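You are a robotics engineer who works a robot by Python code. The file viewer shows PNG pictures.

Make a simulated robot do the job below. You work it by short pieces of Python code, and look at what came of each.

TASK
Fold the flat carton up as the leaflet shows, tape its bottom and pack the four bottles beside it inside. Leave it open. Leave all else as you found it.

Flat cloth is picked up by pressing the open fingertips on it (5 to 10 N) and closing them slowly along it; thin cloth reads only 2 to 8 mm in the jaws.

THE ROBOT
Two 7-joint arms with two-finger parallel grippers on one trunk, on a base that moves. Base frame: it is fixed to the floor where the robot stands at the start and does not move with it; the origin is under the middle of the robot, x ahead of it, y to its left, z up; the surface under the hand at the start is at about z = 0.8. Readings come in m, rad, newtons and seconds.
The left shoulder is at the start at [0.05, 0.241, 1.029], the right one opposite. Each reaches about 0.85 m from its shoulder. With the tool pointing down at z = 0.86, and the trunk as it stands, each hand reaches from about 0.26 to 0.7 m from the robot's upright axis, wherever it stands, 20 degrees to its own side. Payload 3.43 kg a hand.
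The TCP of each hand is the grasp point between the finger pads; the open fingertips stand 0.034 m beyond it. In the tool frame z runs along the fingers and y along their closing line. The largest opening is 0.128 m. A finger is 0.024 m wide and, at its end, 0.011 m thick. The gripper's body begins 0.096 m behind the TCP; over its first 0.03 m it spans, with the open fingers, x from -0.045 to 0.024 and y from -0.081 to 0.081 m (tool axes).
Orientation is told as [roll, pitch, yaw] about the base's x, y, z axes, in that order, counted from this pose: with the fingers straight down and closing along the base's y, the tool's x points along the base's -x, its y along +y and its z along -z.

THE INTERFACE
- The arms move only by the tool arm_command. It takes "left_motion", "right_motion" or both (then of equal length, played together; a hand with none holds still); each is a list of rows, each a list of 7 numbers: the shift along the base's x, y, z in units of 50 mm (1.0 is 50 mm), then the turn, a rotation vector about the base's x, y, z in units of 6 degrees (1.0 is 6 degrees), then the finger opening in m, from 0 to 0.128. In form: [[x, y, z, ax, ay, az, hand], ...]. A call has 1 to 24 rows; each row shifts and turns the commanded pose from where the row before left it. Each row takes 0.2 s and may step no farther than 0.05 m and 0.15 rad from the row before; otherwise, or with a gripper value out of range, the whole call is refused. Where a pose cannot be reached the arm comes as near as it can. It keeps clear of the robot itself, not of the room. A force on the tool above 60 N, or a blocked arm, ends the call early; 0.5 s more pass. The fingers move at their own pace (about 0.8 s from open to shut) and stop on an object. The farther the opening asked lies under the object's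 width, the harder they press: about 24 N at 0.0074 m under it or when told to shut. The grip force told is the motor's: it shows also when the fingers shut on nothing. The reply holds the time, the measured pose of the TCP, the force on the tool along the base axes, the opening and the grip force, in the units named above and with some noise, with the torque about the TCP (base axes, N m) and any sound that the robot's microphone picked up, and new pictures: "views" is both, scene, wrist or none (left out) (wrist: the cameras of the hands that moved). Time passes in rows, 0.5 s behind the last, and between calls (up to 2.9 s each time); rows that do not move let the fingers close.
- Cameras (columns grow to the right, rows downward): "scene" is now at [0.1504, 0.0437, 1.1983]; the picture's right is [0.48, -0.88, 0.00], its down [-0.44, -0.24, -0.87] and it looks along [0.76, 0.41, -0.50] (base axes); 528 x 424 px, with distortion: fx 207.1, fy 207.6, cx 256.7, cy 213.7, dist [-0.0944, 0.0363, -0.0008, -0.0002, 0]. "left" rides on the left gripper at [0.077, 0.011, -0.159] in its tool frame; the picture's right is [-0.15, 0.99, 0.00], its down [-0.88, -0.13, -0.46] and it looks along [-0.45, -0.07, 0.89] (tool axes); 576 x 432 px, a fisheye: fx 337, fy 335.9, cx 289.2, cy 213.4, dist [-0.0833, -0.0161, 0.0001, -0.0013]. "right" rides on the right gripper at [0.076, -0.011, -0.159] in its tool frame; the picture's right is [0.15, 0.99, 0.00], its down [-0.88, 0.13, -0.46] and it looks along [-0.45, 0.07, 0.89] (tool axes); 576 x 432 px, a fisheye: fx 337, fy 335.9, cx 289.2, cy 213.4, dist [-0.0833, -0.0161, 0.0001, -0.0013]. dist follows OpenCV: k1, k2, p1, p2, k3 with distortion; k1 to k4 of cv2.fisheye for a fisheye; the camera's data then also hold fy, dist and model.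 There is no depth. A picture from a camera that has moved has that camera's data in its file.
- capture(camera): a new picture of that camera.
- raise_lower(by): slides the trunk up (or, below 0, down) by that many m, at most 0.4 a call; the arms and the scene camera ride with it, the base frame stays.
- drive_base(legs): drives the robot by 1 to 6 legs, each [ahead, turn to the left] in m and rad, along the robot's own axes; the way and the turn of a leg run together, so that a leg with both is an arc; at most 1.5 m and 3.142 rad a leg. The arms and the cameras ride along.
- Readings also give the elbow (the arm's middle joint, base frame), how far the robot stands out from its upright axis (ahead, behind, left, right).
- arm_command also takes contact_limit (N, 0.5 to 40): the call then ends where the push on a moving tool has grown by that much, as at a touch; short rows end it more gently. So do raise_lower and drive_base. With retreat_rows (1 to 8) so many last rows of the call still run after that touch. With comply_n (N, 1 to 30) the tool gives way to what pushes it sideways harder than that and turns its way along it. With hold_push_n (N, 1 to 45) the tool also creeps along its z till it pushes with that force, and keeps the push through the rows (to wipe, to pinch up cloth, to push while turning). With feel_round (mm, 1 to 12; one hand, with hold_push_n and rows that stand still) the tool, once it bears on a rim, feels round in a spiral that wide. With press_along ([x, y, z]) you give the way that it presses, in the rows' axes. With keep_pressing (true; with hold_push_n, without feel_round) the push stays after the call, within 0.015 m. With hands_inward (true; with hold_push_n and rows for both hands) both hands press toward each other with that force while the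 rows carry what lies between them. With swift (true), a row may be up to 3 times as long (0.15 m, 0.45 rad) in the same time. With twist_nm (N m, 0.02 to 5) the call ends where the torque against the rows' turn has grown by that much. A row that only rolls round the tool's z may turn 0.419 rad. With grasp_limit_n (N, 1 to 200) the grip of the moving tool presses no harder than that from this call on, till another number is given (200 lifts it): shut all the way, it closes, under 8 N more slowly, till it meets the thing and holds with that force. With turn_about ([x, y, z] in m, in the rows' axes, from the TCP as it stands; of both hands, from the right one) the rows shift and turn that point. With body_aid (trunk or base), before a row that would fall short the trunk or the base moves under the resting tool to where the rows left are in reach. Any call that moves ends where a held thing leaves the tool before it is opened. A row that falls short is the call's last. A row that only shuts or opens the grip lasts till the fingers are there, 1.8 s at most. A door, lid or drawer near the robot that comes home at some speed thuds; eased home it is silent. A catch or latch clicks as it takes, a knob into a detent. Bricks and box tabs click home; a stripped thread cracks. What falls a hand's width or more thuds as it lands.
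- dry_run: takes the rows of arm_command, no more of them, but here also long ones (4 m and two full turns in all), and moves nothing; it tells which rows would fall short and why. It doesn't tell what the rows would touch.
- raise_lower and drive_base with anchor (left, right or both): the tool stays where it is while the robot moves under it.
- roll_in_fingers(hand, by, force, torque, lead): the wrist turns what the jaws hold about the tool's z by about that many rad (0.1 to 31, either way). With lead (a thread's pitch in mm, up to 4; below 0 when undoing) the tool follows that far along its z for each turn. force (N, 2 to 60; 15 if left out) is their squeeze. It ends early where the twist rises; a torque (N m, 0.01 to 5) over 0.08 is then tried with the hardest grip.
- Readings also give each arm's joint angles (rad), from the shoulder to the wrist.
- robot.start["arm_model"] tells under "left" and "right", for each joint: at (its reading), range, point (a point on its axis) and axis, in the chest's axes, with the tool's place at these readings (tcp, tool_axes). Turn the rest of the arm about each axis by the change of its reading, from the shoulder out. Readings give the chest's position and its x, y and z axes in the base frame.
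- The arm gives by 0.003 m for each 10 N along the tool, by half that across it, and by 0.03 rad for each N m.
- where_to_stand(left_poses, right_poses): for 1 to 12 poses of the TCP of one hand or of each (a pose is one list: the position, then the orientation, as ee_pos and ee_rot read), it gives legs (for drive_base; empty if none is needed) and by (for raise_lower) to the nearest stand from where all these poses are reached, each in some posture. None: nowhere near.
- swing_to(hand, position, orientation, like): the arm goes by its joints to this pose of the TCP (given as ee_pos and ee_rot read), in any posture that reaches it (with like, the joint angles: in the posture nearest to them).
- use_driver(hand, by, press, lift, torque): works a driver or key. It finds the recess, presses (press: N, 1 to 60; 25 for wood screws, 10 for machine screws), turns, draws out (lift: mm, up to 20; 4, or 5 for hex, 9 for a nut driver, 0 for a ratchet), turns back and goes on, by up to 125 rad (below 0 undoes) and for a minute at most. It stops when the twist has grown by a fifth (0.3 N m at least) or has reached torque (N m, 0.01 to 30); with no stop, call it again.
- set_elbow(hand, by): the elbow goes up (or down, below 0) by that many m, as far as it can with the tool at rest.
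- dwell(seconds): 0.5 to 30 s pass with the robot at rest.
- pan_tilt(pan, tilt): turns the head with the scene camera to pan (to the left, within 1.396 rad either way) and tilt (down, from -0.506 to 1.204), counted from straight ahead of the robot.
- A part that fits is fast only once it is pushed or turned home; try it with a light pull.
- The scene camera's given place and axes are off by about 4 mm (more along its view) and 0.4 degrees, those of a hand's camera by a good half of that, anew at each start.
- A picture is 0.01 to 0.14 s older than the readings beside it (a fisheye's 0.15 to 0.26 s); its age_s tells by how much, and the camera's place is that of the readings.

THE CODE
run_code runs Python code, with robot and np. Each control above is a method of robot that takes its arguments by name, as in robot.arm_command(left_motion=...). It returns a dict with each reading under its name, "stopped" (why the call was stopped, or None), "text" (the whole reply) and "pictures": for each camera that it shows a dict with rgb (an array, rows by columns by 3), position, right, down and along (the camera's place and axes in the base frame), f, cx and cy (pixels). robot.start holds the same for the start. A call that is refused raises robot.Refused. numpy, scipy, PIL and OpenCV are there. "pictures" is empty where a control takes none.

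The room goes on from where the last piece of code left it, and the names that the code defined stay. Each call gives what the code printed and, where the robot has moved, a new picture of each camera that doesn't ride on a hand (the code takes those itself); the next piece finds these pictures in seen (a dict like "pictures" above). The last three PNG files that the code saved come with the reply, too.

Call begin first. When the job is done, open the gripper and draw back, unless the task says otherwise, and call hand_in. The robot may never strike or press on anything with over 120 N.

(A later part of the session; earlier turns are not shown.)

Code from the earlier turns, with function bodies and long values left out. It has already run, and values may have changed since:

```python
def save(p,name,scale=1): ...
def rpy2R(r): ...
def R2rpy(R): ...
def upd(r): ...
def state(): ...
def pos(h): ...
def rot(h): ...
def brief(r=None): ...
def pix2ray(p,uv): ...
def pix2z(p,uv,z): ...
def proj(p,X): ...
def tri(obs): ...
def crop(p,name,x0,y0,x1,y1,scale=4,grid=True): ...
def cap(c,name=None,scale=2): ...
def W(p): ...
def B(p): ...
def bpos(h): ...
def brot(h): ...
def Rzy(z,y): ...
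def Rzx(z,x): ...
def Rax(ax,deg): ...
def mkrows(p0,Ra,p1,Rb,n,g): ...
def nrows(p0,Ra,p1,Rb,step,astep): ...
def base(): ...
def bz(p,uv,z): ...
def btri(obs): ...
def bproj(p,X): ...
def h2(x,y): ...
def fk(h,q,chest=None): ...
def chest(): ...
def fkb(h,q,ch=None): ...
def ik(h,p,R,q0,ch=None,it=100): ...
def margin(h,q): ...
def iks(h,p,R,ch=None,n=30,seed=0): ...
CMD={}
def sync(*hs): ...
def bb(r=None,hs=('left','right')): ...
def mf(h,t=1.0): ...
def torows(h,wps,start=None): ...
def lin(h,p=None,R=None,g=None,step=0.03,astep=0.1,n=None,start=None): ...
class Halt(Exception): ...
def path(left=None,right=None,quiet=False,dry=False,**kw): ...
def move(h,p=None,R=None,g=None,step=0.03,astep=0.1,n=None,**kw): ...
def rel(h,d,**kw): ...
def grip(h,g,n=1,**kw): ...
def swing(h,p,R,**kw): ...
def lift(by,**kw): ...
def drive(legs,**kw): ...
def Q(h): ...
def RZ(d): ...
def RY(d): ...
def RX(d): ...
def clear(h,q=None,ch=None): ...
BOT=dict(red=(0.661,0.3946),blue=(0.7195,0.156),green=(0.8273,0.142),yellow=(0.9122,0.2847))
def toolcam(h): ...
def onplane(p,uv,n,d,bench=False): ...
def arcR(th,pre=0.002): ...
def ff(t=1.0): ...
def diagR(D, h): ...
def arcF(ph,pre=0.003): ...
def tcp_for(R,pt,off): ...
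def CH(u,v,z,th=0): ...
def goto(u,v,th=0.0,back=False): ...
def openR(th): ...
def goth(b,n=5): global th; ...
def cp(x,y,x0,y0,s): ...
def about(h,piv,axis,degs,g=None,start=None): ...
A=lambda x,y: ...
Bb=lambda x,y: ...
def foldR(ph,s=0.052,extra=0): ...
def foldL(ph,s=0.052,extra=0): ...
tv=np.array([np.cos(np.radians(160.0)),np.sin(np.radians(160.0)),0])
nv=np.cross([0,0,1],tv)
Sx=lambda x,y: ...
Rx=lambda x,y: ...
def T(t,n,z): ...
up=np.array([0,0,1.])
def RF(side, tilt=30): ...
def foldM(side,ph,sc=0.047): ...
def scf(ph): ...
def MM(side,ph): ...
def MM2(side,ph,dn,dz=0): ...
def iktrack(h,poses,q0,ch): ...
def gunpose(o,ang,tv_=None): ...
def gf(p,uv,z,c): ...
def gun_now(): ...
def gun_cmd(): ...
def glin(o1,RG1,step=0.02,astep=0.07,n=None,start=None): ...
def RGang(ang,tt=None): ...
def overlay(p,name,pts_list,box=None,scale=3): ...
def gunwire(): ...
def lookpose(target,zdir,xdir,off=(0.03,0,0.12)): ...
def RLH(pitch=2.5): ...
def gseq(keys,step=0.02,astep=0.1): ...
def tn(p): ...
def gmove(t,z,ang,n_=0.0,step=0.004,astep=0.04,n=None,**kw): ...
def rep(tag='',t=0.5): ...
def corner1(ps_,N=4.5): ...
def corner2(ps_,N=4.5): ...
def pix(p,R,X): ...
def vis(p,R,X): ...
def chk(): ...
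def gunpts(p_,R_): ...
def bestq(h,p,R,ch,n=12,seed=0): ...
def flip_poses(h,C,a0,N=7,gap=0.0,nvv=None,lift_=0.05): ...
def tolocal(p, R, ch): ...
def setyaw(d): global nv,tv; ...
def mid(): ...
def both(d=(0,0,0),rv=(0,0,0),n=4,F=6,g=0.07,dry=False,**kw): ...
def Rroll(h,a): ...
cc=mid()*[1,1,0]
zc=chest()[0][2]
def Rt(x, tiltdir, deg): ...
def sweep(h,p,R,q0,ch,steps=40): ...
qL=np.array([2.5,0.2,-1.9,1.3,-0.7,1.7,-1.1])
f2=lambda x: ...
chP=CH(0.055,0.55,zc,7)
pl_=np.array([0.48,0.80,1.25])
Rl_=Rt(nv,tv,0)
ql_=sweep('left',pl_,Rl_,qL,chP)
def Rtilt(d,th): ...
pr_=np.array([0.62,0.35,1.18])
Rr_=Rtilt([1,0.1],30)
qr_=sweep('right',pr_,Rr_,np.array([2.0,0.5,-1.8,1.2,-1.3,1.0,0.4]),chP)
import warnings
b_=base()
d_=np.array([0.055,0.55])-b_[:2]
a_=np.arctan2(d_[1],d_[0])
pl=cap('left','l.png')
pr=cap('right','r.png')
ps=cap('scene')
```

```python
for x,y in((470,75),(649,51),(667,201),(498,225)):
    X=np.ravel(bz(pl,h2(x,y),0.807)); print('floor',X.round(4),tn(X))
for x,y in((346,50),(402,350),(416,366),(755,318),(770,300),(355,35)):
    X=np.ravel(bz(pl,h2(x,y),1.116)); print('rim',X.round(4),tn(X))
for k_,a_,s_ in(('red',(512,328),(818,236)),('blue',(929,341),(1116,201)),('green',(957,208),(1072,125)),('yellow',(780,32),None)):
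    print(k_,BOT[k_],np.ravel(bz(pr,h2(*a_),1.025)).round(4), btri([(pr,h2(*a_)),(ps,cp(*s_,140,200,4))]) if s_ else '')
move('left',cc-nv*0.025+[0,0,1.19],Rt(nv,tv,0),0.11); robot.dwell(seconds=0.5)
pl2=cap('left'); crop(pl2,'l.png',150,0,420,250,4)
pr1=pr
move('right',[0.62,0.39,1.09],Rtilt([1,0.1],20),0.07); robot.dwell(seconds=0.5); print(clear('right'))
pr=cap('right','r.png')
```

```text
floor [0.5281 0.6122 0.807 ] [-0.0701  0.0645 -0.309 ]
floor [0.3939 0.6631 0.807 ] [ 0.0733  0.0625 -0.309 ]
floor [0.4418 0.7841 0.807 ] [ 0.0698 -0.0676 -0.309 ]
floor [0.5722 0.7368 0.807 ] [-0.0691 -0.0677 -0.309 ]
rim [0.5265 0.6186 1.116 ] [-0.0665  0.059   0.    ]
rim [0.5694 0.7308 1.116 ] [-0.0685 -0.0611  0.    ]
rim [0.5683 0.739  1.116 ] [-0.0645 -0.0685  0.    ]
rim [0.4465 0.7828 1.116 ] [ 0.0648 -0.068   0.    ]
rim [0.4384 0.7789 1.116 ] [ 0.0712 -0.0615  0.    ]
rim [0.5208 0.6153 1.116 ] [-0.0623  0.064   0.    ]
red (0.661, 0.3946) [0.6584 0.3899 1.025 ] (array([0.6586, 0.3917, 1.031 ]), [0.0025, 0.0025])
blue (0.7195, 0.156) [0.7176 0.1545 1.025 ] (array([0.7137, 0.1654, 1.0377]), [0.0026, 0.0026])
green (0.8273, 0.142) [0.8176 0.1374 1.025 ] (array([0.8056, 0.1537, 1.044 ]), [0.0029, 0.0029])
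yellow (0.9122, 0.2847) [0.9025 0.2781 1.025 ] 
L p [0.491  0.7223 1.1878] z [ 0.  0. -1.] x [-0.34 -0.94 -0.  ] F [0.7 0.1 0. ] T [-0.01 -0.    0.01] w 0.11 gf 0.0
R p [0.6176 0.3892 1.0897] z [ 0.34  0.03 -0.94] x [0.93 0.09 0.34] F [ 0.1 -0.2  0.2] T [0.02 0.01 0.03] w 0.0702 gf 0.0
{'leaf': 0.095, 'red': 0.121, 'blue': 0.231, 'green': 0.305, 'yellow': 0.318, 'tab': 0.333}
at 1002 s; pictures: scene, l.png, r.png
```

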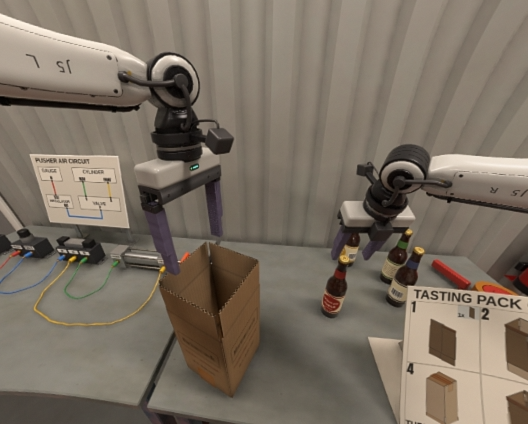

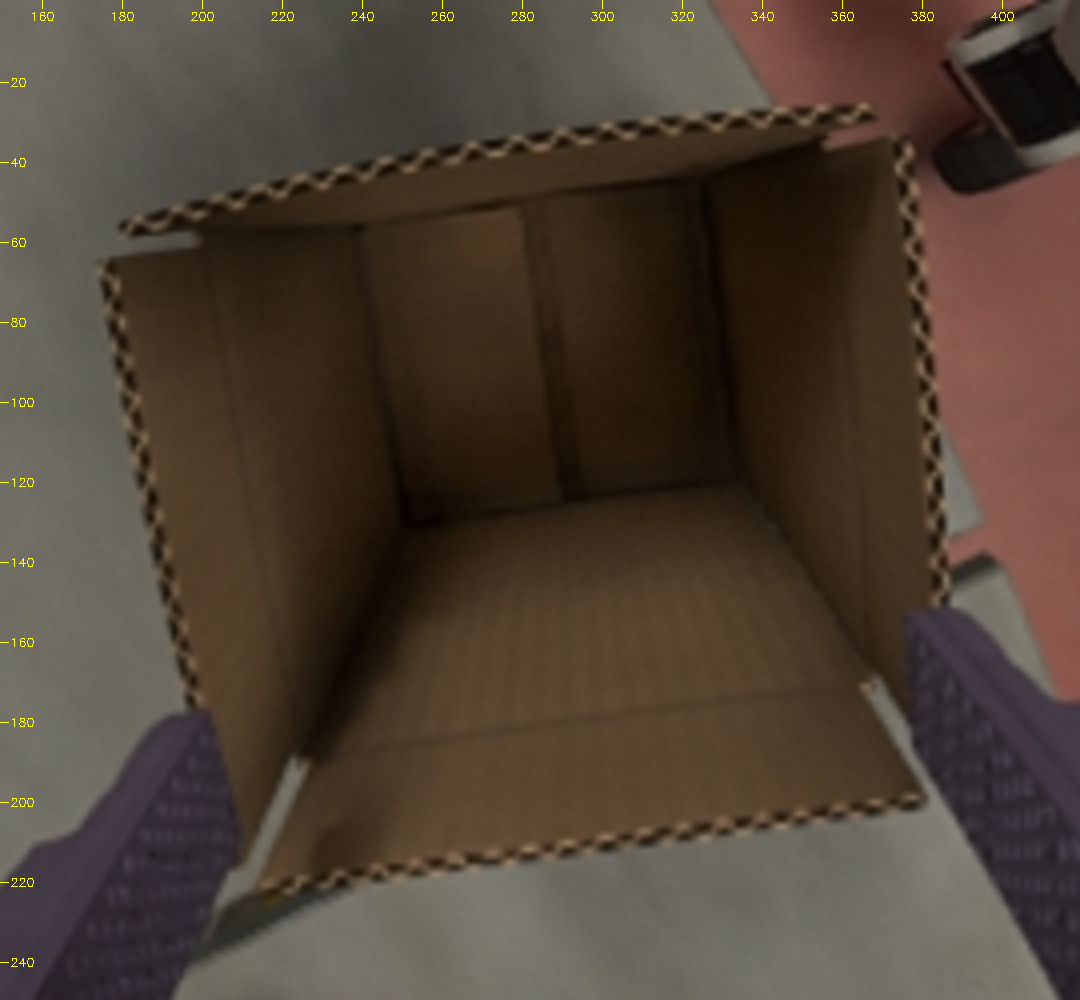

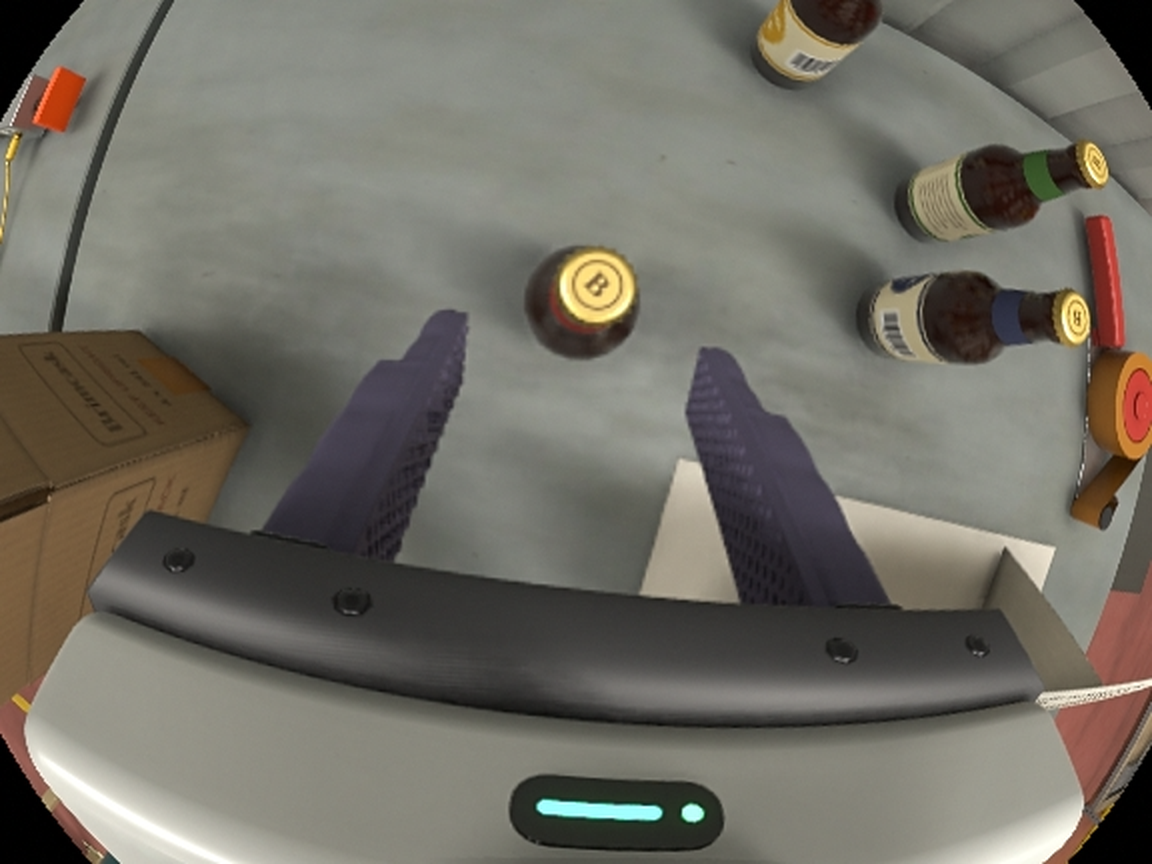

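```python
for k_,a_,b_ in(('red',(512,328),(598,285)),('blue',(929,341),(1073,318)),('green',(957,208),(1095,163))):
    print(k_,btri([(pr1,h2(*a_)),(pr,h2(*b_))]),np.ravel(bz(pr,h2(*b_),1.025)).round(4))
print('cap d',np.linalg.norm(np.ravel(bz(pr,h2(558,285),1.021))-np.ravel(bz(pr,h2(638,285),1.021))),'body d',[np.linalg.norm(np.ravel(bz(pr,h2(525,300),z_))-np.ravel(bz(pr,h2(640,300),z_))).round(4) for z_ in(0.91,0.92,0.93)])
c4=lambda x,y:cp(x,y,150,0,4)
for a_,b_,s_ in(((346,50),(105,262),(470,242)),((355,35),(120,230),(474,246)),((416,366),(258,893),(266,168)),((755,318),(926,799),(80,322))):
    print(btri([(pl,h2(*a_)),(pl2,c4(*b_))]),btri([(pl,h2(*a_)),(pl2,c4(*b_)),(ps,cp(*s_,140,200,4))]))
for x,y in((105,262),(120,230),(875,110),(902,140),(940,600),(926,799),(258,893),(195,700)):
    print(tn(np.ravel(bz(pl2,c4(x,y),1.114))))
for x,y in((362,228),(708,175),(742,480),(405,528)):
    print('fl',tn(np.ravel(bz(pl2,c4(x,y),0.807))))
```

```text
red (array([0.6594, 0.3902, 1.0204]), [0.0002, 0.0002]) [0.6591 0.3903 1.025 ]
blue (array([0.718 , 0.1546, 1.0254]), [0.0005, 0.0005]) [0.7187 0.154  1.025 ]
green (array([0.8146, 0.1425, 1.0325]), [0.0016, 0.0016]) [0.8223 0.1338 1.025 ]
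cap d 0.029392856763017134 body d [np.float64(0.0612), np.float64(0.0595), np.float64(0.0577)]
(array([0.53  , 0.6143, 1.1006]), [0.0004, 0.0004]) (array([0.5258, 0.617 , 1.1182]), [0.0021, 0.0017, 0.0028])
(array([0.5244, 0.6103, 1.099 ]), [0.0003, 0.0003]) (array([0.5195, 0.6143, 1.1212]), [0.0025, 0.0016, 0.003])
(array([0.5694, 0.7397, 1.1132]), [0.0, 0.0]) (array([0.5634, 0.7352, 1.1268]), [0.0013, 0.0008, 0.0011])
(array([0.4434, 0.788 , 1.1057]), [0.0023, 0.0023]) (array([0.4446, 0.7804, 1.1225]), [0.0025, 0.0026, 0.0008])
[-0.0661  0.0611 -0.002 ]
[-0.0622  0.0664 -0.002 ]
[ 0.0725  0.067  -0.002 ]
[ 0.0766  0.061  -0.002 ]
[ 0.0745 -0.0269 -0.002 ]
[ 0.0699 -0.0677 -0.002 ]
[-0.0651 -0.0691 -0.002 ]
[-0.0673 -0.0262 -0.002 ]
fl [-0.0637  0.0637 -0.309 ]
fl [ 0.0752  0.065  -0.309 ]
fl [ 0.0718 -0.0658 -0.309 ]
fl [-0.0682 -0.0662 -0.309 ]
at 1002 s; pictures: none, as the robot has not moved
```

```python
cc=T(0.0025,-0.001,0)*[1,1,0]; print(cc)
PARKL=np.array([0.48,0.80,1.25]); SG=np.array([0.49,0.50,0])
move('left',PARKL,Rt(nv,tv,0),0.06)
Rg_=Rtilt([1,0.1],20); pg_=np.array([0.6593,0.3905,1.006])
move('right',pg_-Rg_[:,2]*0.07,Rg_,0.06,step=0.015)
move('right',pg_,Rg_,0.06,step=0.01); robot.dwell(seconds=0.5)
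pr=cap('right','r.png'); ps=cap('scene'); crop(ps,'s.png',290,200,410,330,7)
```

```text
[0.4822 0.6986 0.    ]
L p [0.4802 0.8028 1.248 ] z [-0.  0. -1.] x [-0.35 -0.94 -0.  ] F [-0.3 -0.2 -0.5] T [-0.02  0.03 -0.01] w 0.0603 gf 0.1
R p [0.6343 0.3884 1.0714] z [ 0.34  0.03 -0.94] x [0.94 0.09 0.34] F [ 0.3 -0.6 -0.4] T [ 0.02 -0.02 -0.03] w 0.0601 gf 0.0
R p [0.6608 0.3878 1.0053] z [ 0.34  0.03 -0.94] x [0.94 0.09 0.34] F [0.3 0.9 0.3] T [0.02 0.02 0.03] w 0.0601 gf 0.2
at 1007 s; pictures: scene, r.png, s.png
```

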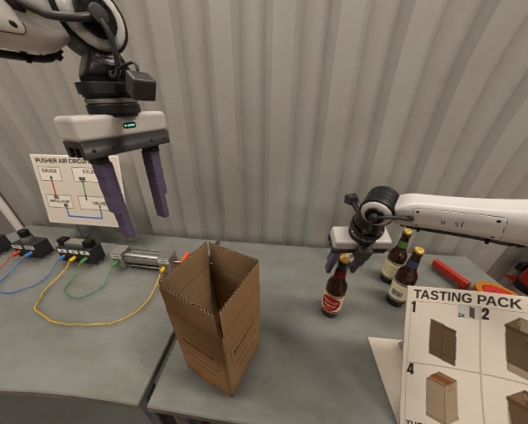

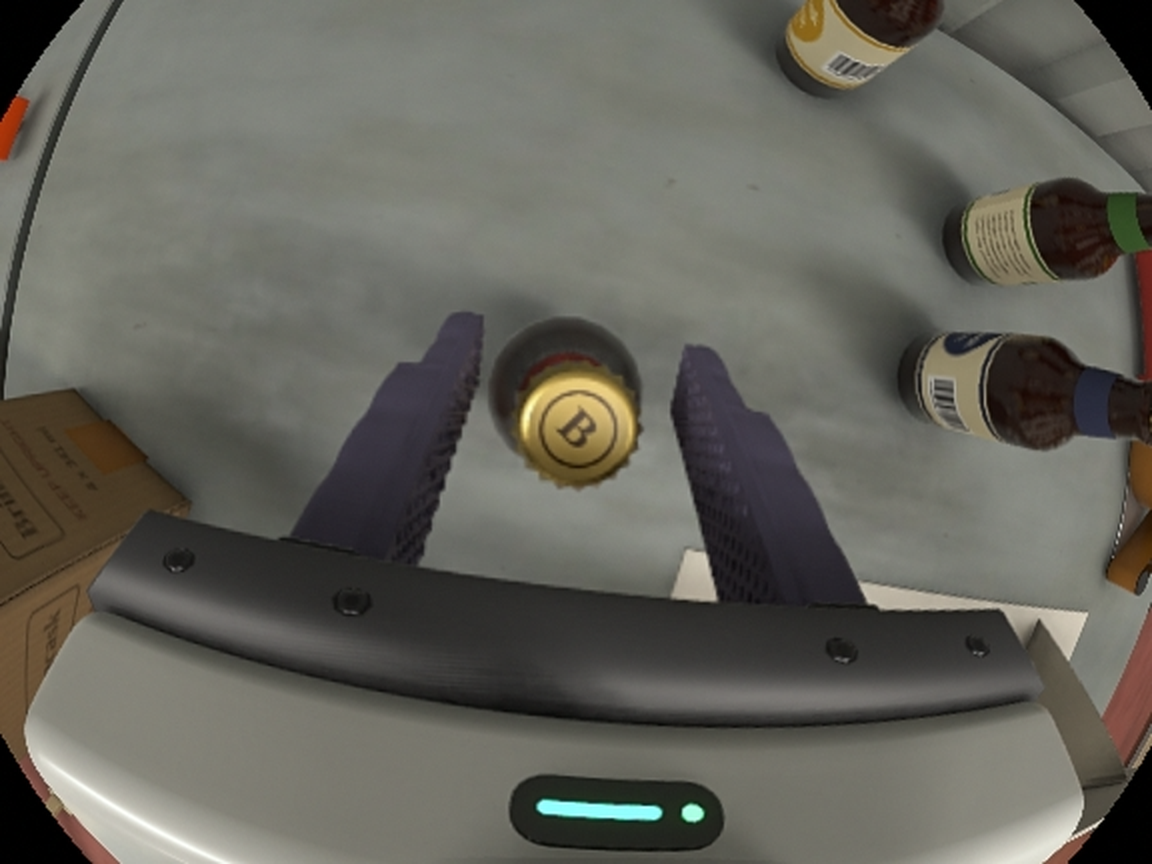

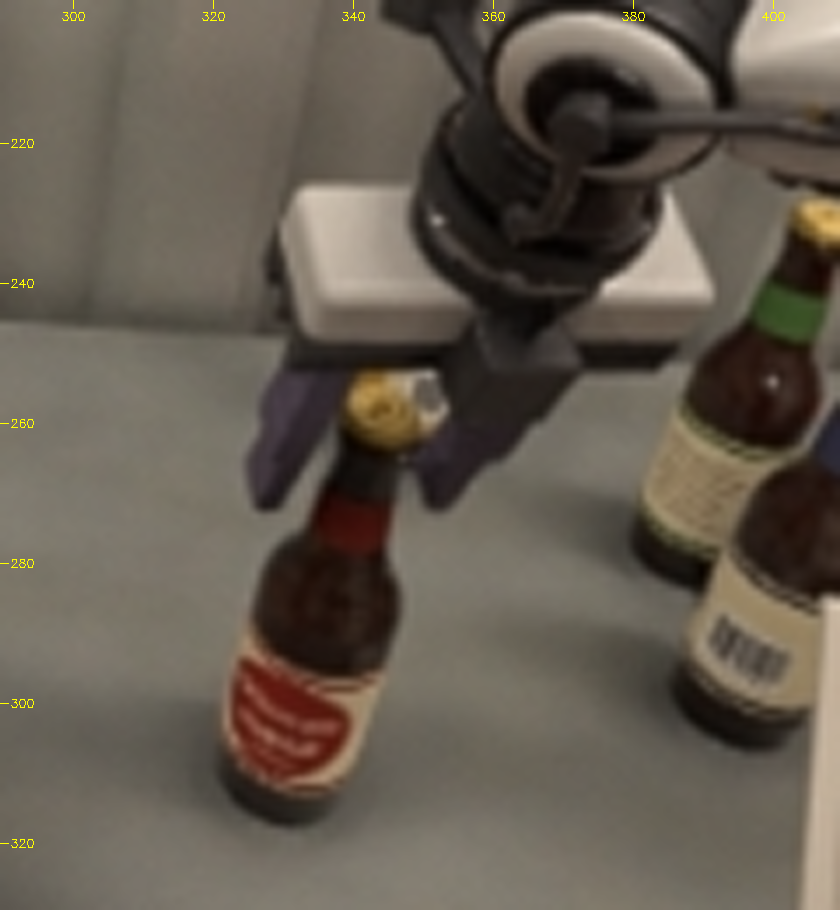

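```python
capp=np.ravel(bz(pr,h2(579,428),1.024)); print(capp, Rg_.T@(capp-bpos('right')))
dy=(Rg_.T@(capp-bpos('right')))[1]
rel('right',Rg_[:,1]*dy,n=2,quiet=True)
grip('right',0.04,2,quiet=True); grip('right',0.032,2,quiet=True); grip('right',0.0,3); print(ff(0.5))
pick_=bpos('right').copy()
rel('right',(0,0,0.025),n=6); print(ff(0.7))
pr=cap('right','r.png'); ps=cap('scene'); crop(ps,'s.png',290,200,410,330,7)
```

```text
[0.6568 0.3904 1.024 ] [ 0.0029 -0.003  -0.0188]
R p [0.659  0.3918 1.0049] z [ 0.34  0.03 -0.94] x [0.93 0.09 0.34] F [0.2 0.4 0.2] T [-0.01  0.02  0.04] w 0.0323 gf 23.7
(array([ 0.23, -0.19,  0.47]), array([-0.4 ,  0.24, -0.06]))
R p [0.6578 0.3925 1.0285] z [ 0.34  0.03 -0.94] x [0.94 0.09 0.34] F [ 0.5  0.1 -5.3] T [0.01 0.01 0.02] w 0.0323 gf 24.1
(array([-0.22, -0.23, -0.14]), array([ 0.06, -0.13, -5.16]))
at 1014 s; pictures: scene, r.png, s.png
```

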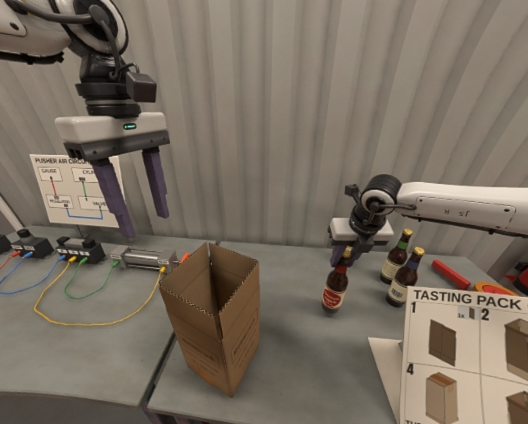

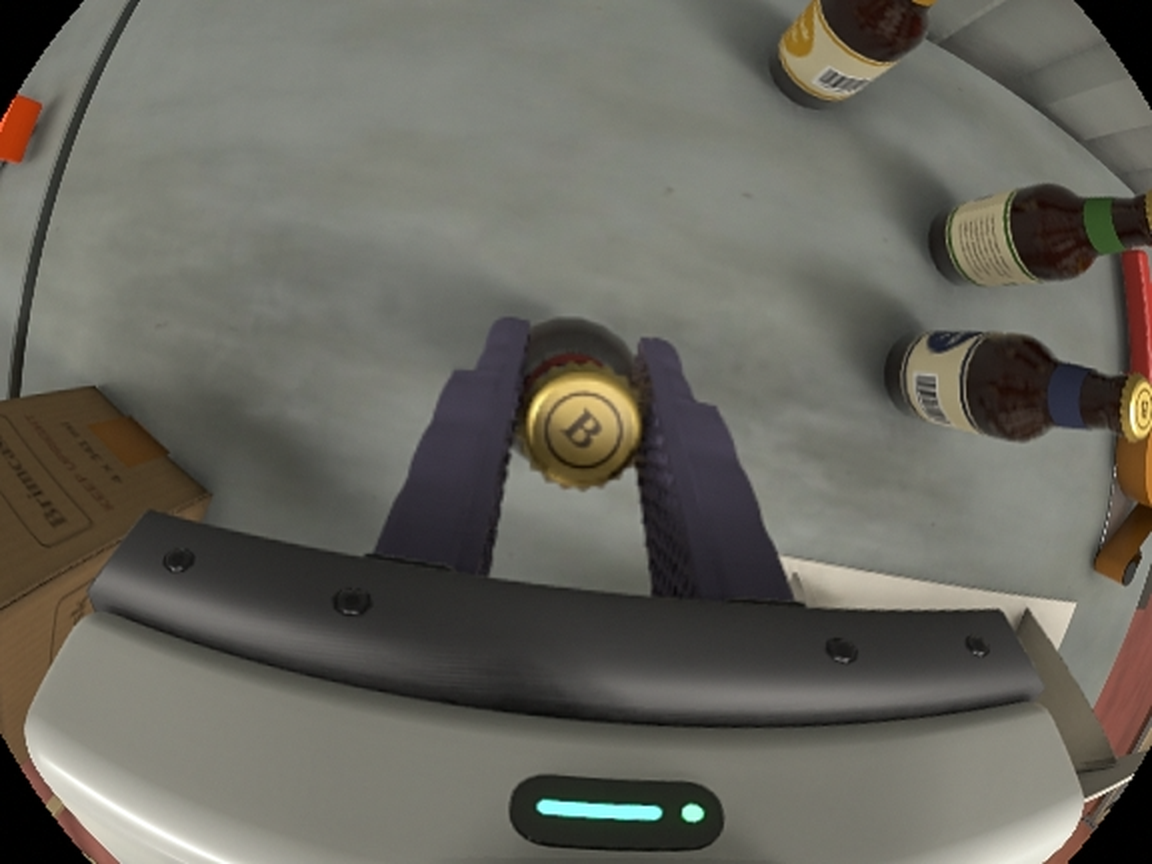

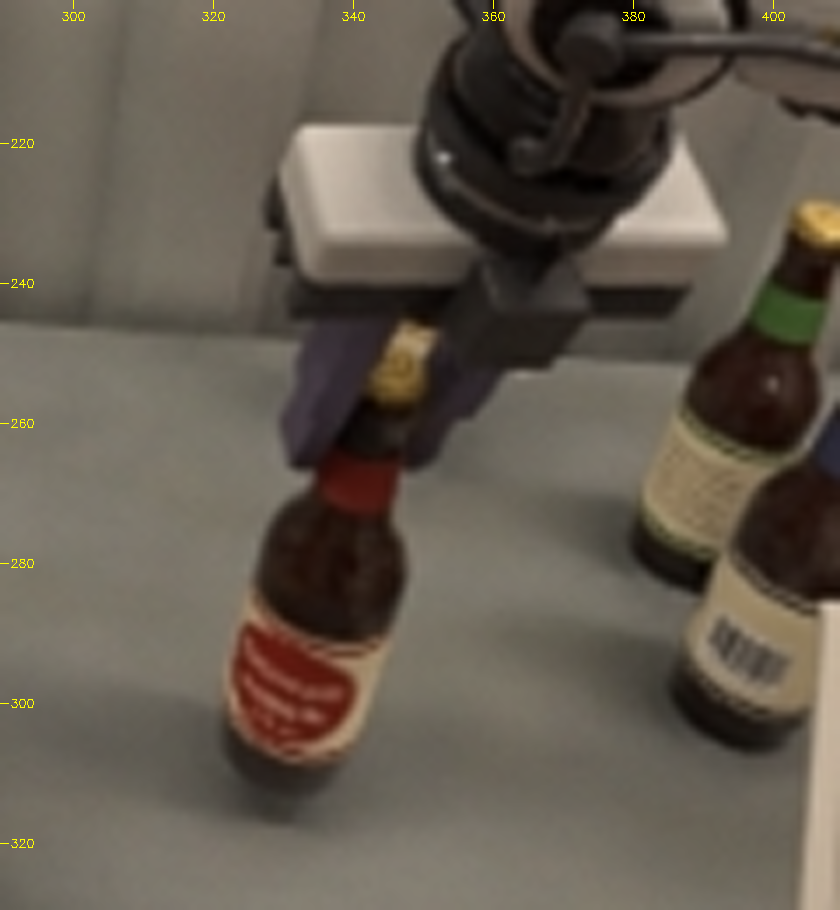

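```python
def setdown(h,zexp,wt=5.2):
    p_=CMD[h][0].copy(); p_[2]=zexp+0.005; move(h,p_,step=0.005,quiet=True)
    for i in range(10):
        f_=ff(0.5)[0 if h=='left' else 1]
        if f_[2]>-1.2: break
        rel(h,(0,0,-0.0015),n=1,quiet=True)
    print('down',bpos(h),f_); return f_
def stage(zexp,Rnew=None):
    R_=CMD['right'][1] if Rnew is None else Rnew
    w_=lin('right',SG+[0,0,zexp+0.025],R_,0.0,step=0.015,astep=0.05)
    r=path(right=w_,dry=True)
    if 'every row' not in r['text']: raise Halt('dry')
    path(right=w_); print(clear('right'),Q('right').round(2)); setdown('right',zexp)
stage(pick_[2])
ps=cap('scene'); crop(ps,'s.png',200,200,400,400,5)
```

```text
every row is in reach
R p [0.4912 0.4981 1.0292] z [ 0.34  0.03 -0.94] x [0.94 0.09 0.34] F [ 0.5  0.2 -5.3] T [ 0.01  0.01 -0.01] w 0.0323 gf 23.8
{'leaf': 0.136, 'red': 0.187, 'blue': 0.352, 'green': 0.439, 'yellow': 0.447, 'tab': 0.273} [ 1.96  0.58 -1.9   2.13 -1.72  1.3   1.59]
down [0.4888 0.4991 1.0041] [ 0.68  0.11 -0.3 ]
at 1024 s; pictures: scene, s.png
```

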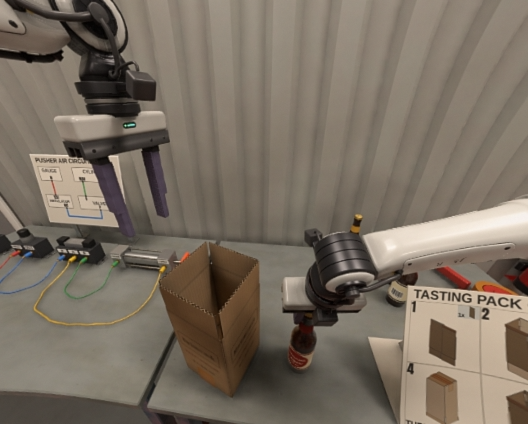

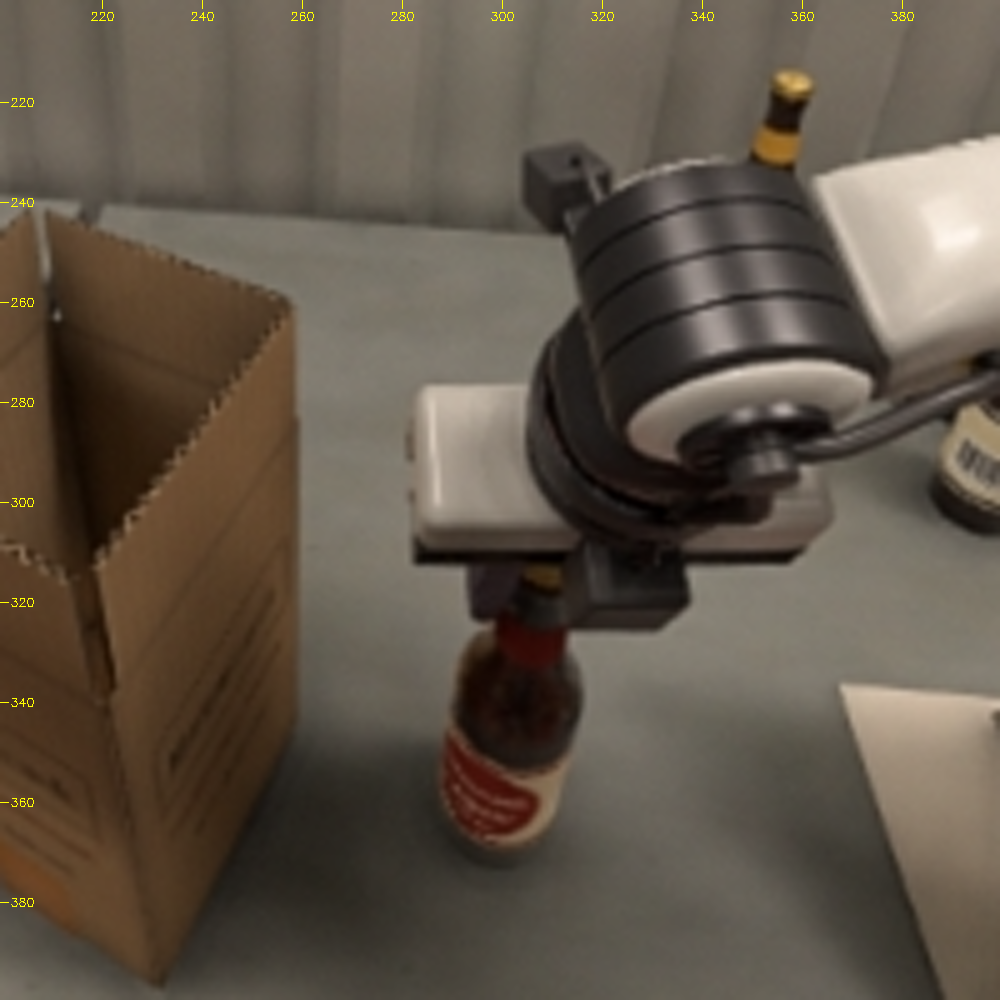

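```python
PARKR=np.array([0.66,0.22,1.20])
def release_right():
    grip('right',0.04,4,quiet=True); grip('right',0.06,2,quiet=True)
    p_,R_=CMD['right']
    move('right',p_+np.array([0,0,0.03])-R_[:,2]*0.03,step=0.01,quiet=True)
    move('right',p_+np.array([0,0,0.10])-R_[:,2]*0.03,step=0.02,quiet=True)
    move('right',PARKR,Rtilt([1,-0.1],30),0.06)
release_right(); print(clear('right'))
RV=Rt(nv,tv,0)
w_=lin('left',SG+[0,0.02,1.2],RV,0.055); w_+=lin('left',SG+[0,0,1.09],RV,0.055,start=w_[-1][:2],step=0.02)
r=path(left=w_+lin('left',SG+[0,0,1.02],RV,0.055,start=w_[-1][:2]),dry=True)
if 'every row' in r['text']:
    path(left=w_); robot.dwell(seconds=0.5); print(Q('left').round(2)); pl=cap('left','l.png')
```

```text
R p [0.6623 0.2174 1.202 ] z [ 0.5  -0.05 -0.87] x [ 0.86 -0.09  0.5 ] F [ 0.3  0.6 -0.3] T [ 0.02 -0.02  0.01] w 0.0599 gf 0.1
{'leaf': 0.183, 'red': 0.255, 'blue': 0.238, 'green': 0.294, 'yellow': 0.347, 'tab': 0.439}
every row is in reach
L p [0.4888 0.4998 1.0894] z [-0.  0. -1.] x [-0.35 -0.94 -0.  ] F [0.5 0.2 0.8] T [-0.    0.01  0.01] w 0.0552 gf 0.0
[ 2.18 -0.23 -2.07  1.19 -0.75  1.31 -0.9 ]
at 1037 s; pictures: scene, l.png
```

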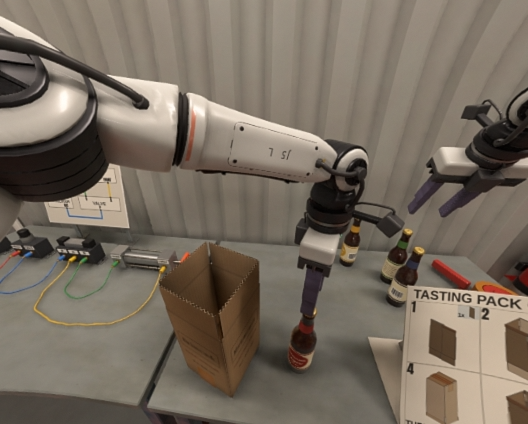

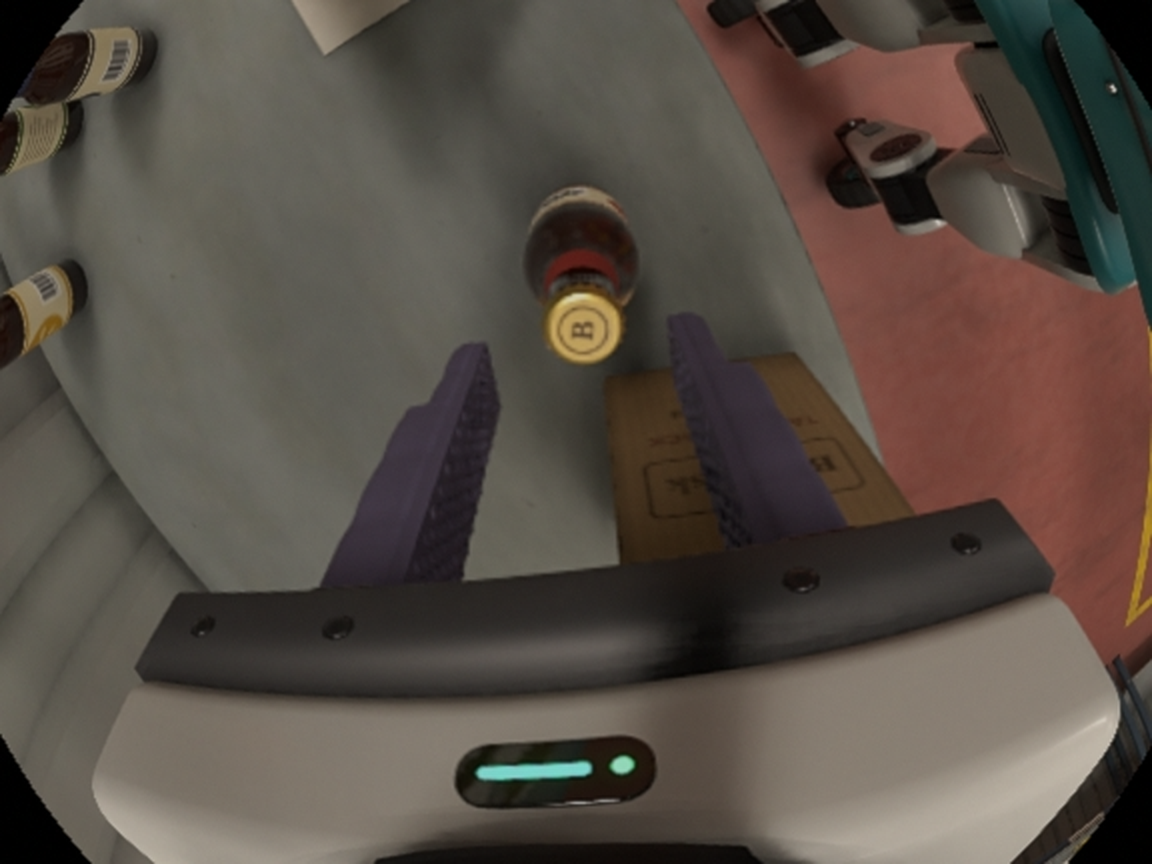

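```python
import cv2
def findcap(p,guess,z,show=None):
    uv=np.ravel(bproj(p,np.array([guess[0],guess[1],z]))); im=p['rgb'].astype(np.uint8)
    dist=np.linalg.norm(B(p['position'])-[guess[0],guess[1],z]); rp=337*0.0145/dist
    hsv=cv2.cvtColor(im,cv2.COLOR_RGB2HSV)
    m=((hsv[...,0]>=16)&(hsv[...,0]<=32)&(hsv[...,1]>80)&(hsv[...,2]>110)).astype(np.uint8)
    yy,xx=np.mgrid[:m.shape[0],:m.shape[1]]; m[np.hypot(xx-uv[0],yy-uv[1])>2.2*rp]=0
    m=cv2.morphologyEx(m,cv2.MORPH_CLOSE,np.ones((3,3),np.uint8))
    cs,_=cv2.findContours(m,cv2.RETR_EXTERNAL,cv2.CHAIN_APPROX_NONE); c=max(cs,key=cv2.contourArea)
    hull=cv2.convexHull(c); M=cv2.moments(hull); ctr=(M['m10']/M['m00'],M['m01']/M['m00'])
    X=np.ravel(bz(p,ctr,z-0.003)); print('cap px',np.round(ctr,1),'r',round(np.sqrt(M['m00']/np.pi),1),'exp',round(rp,1),X.round(4)); return X
X=findcap(pl,SG,1.024); print(np.ravel(bz(pl,h2(583,331),1.024)))
X=np.ravel(bz(pl,h2(583,331),1.024))
move('left',[X[0],X[1],1.065],RV,0.05,step=0.01,quiet=True)
move('left',[X[0],X[1],1.025],RV,0.05,step=0.008); robot.dwell(seconds=0.5)
pl=cap('left','l.png'); X2=findcap(pl,X,1.024); print(RV.T@(X2-bpos('left')))
```

```text
cap px [291.4 163.3] r 18.0 exp 20.6 [0.4868 0.5017 1.021 ]
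[0.4871 0.502  1.024 ]
L p [0.4868 0.5028 1.0234] z [-0.  0. -1.] x [-0.35 -0.94  0.  ] F [-0.1  0.1 -0.3] T [0.   0.   0.01] w 0.0506 gf 0.1
cap px [288.4 198.9] r 23.3 exp 27.7 [0.486  0.4998 1.021 ]
[ 0.0031 -0.0003  0.0024]
at 1040 s; pictures: scene, l.png
```

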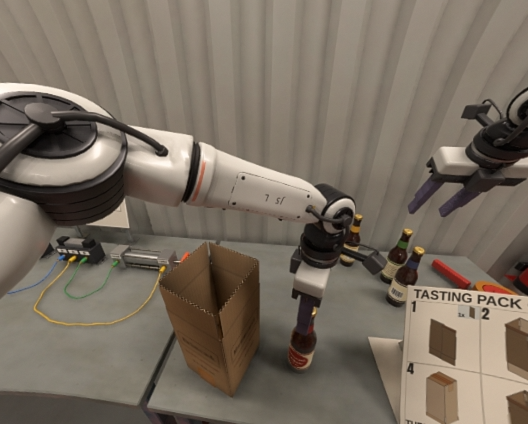

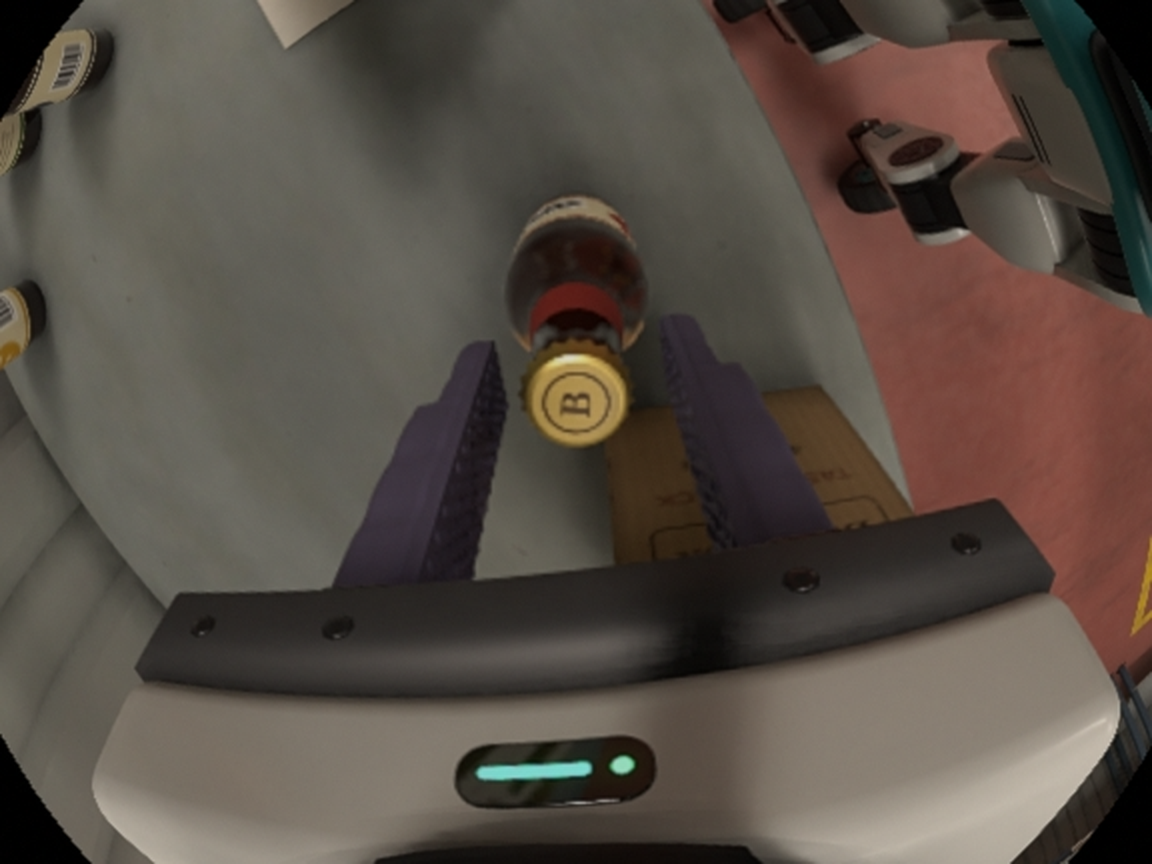

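```python
X2=np.ravel(bz(pl,h2(577,403),1.024)); o_=RV.T@(X2-bpos('left')); print(o_)
def closeleft(o_):
    rel('left',RV@np.array([o_[0],o_[1],0]),n=2,quiet=True)
    grip('left',0.037,2,quiet=True); grip('left',0.030,2,quiet=True); grip('left',0.0,3); print(ff(0.5))
    zp=bpos('left')[2]; rel('left',(0,0,0.03),n=6); print(ff(0.7)); return zp
zp=closeleft(o_); LB=zp-0.80; print(LB)
def bpose(b,deg):
    R_=Rt(nv,tv,deg); return (np.array(b,float)-R_[:,2]*LB,R_)
def bseq(keys,b0,a0,step=0.02,astep=2.0):
    w=[]
    for b1,a1 in keys:
        n=int(max(1,np.ceil(np.linalg.norm(np.array(b1)-b0)/step),np.ceil(abs(a1-a0)/astep)))
        for k in range(1,n+1): w.append((*bpose(b0+(np.array(b1)-b0)*k/n,a0+(a1-a0)*k/n),0.0))
        b0,a0=np.array(b1,float),a1
    return w
def P3(xy,z): return np.array([xy[0],xy[1],z])
b0=CMD['left'][0]-up*LB
UPK=[(P3(SG+[-0.01,0.02,0],1.0),2),(P3(SG+[-0.01,0.03,0],1.14),12),(P3(cc,1.14),12)]
w_=bseq(UPK+[(P3(cc,1.11),10),(P3(cc,1.06),0)],b0,0)
print(len(w_)); path(left=w_,dry=True)
pl=cap('left','l.png')
```

```text
[ 0.0031 -0.0004 -0.0006]
L p [0.4862 0.5007 1.0237] z [ 0. -0. -1.] x [-0.34 -0.94 -0.  ] F [ 0.7  0.1 -0.5] T [ 0.05  0.05 -0.03] w 0.0301 gf 22.4
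(array([0.76, 0.27, 0.46]), array([-0.02, -0.22, -0.07]))
L p [0.4844 0.5    1.0556] z [ 0. -0. -1.] x [-0.34 -0.94 -0.  ] F [-0.1  0.9 -5.1] T [ 0.   -0.01  0.01] w 0.0301 gf 22.3
(array([ 0.02, -0.22, -5.74]), array([0.28, 0.29, 0.15]))
0.2237
33
every row is in reach
at 1048 s; pictures: scene, l.png
```

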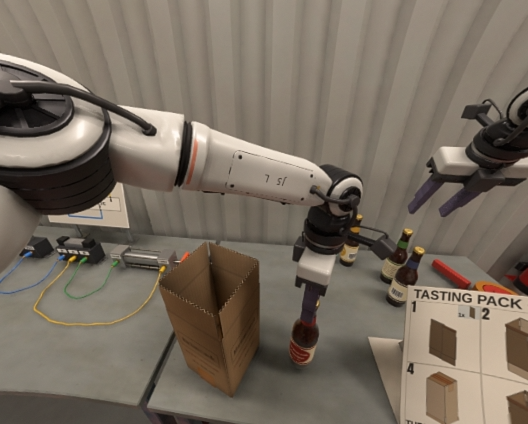

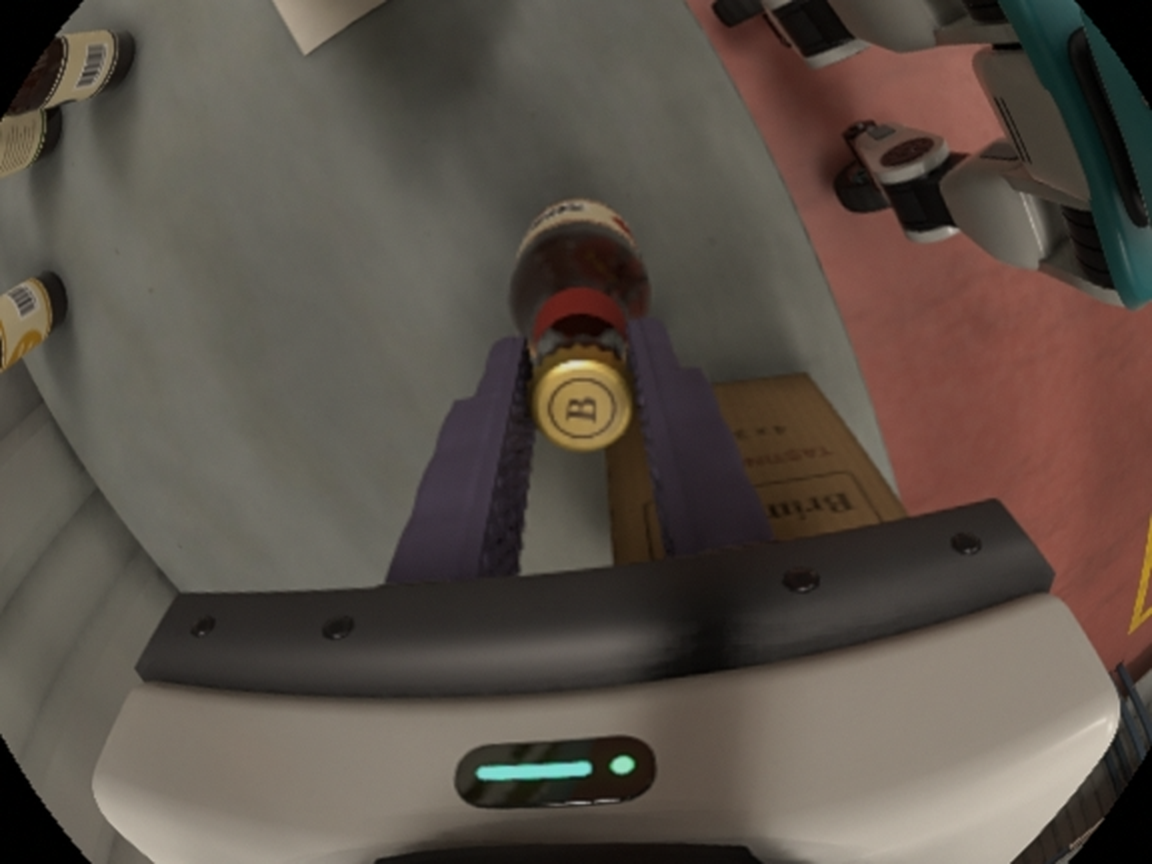

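```python
path(left=bseq(UPK[:2],b0,0)); print(Q('left').round(2),margin('left',Q('left')).min().round(2)); 
def foot(): return bpos('left')+brot('left')[:,2]*LB
print('foot',foot())
ps=cap('scene'); crop(ps,'s.png',130,60,400,380,3); pl=cap('left','l.png')
```

```text
L p [0.4351 0.5475 1.3583] z [ 0.19 -0.07 -0.98] x [-0.34 -0.94 -0.  ] F [-0.9  1.  -5.2] T [0.04 0.14 0.02] w 0.0301 gf 23.0
[ 2.59  0.   -1.78  1.12 -0.7   1.69 -0.92] 0.32
foot [0.4787 0.5327 1.1394]
at 1052 s; pictures: scene, s.png, l.png
```

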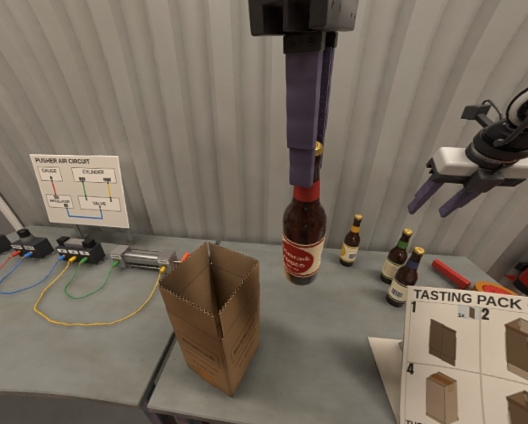

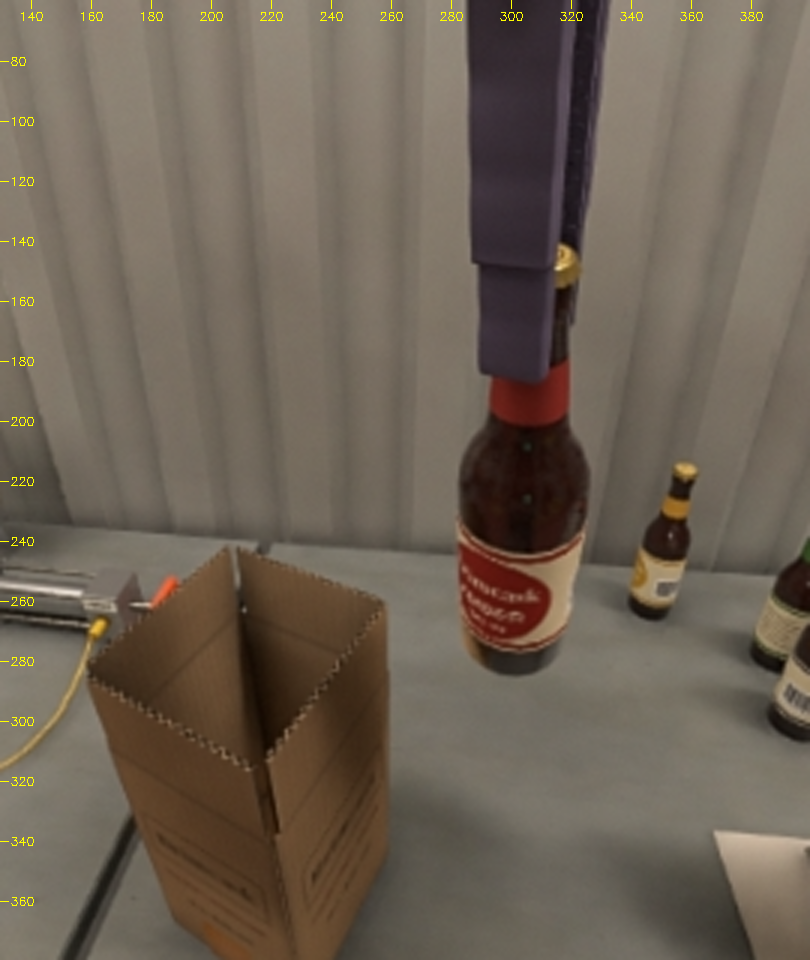

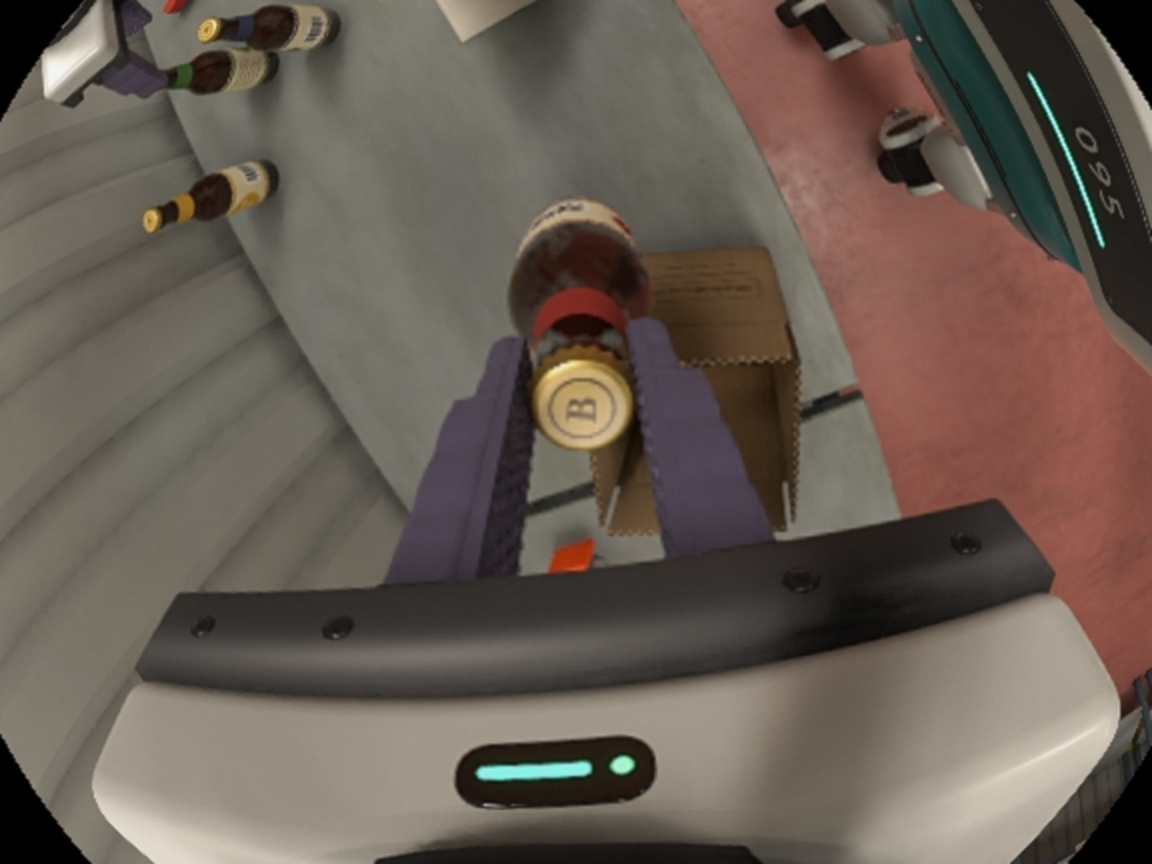

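```python
path(left=bseq([(P3(cc,1.14),12)],UPK[1][0],12,step=0.015)); print('foot',tn(foot()))
ps=cap('scene'); crop(ps,'s0.png',100,100,320,340,4)
path(left=bseq([(P3(cc,1.11),10),(P3(cc,1.06),0)],P3(cc,1.14),12,step=0.008,astep=1.2)); print('foot',tn(foot()),ff(0.5),Q('left').round(2))
pl=cap('left','l.png')
```

```text
L p [0.4353 0.7131 1.3586] z [ 0.19 -0.07 -0.98] x [-0.34 -0.94 -0.  ] F [-0.4  0.  -5.4] T [0.06 0.11 0.  ] w 0.0301 gf 22.6
foot [0.003  0.0015 0.0237]
L p [0.4818 0.7002 1.2829] z [ 0. -0. -1.] x [-0.34 -0.94 -0.  ] F [ 0.   0.4 -6.3] T [0.03 0.01 0.02] w 0.0301 gf 22.8
foot [ 0.0005 -0.0014 -0.0568] (array([ 0.36,  0.07, -5.78]), array([-0.08, -0.02,  0.13])) [ 2.4   0.29 -1.91  1.27 -0.8   1.76 -1.13]
at 1059 s; pictures: scene, s0.png, l.png
```

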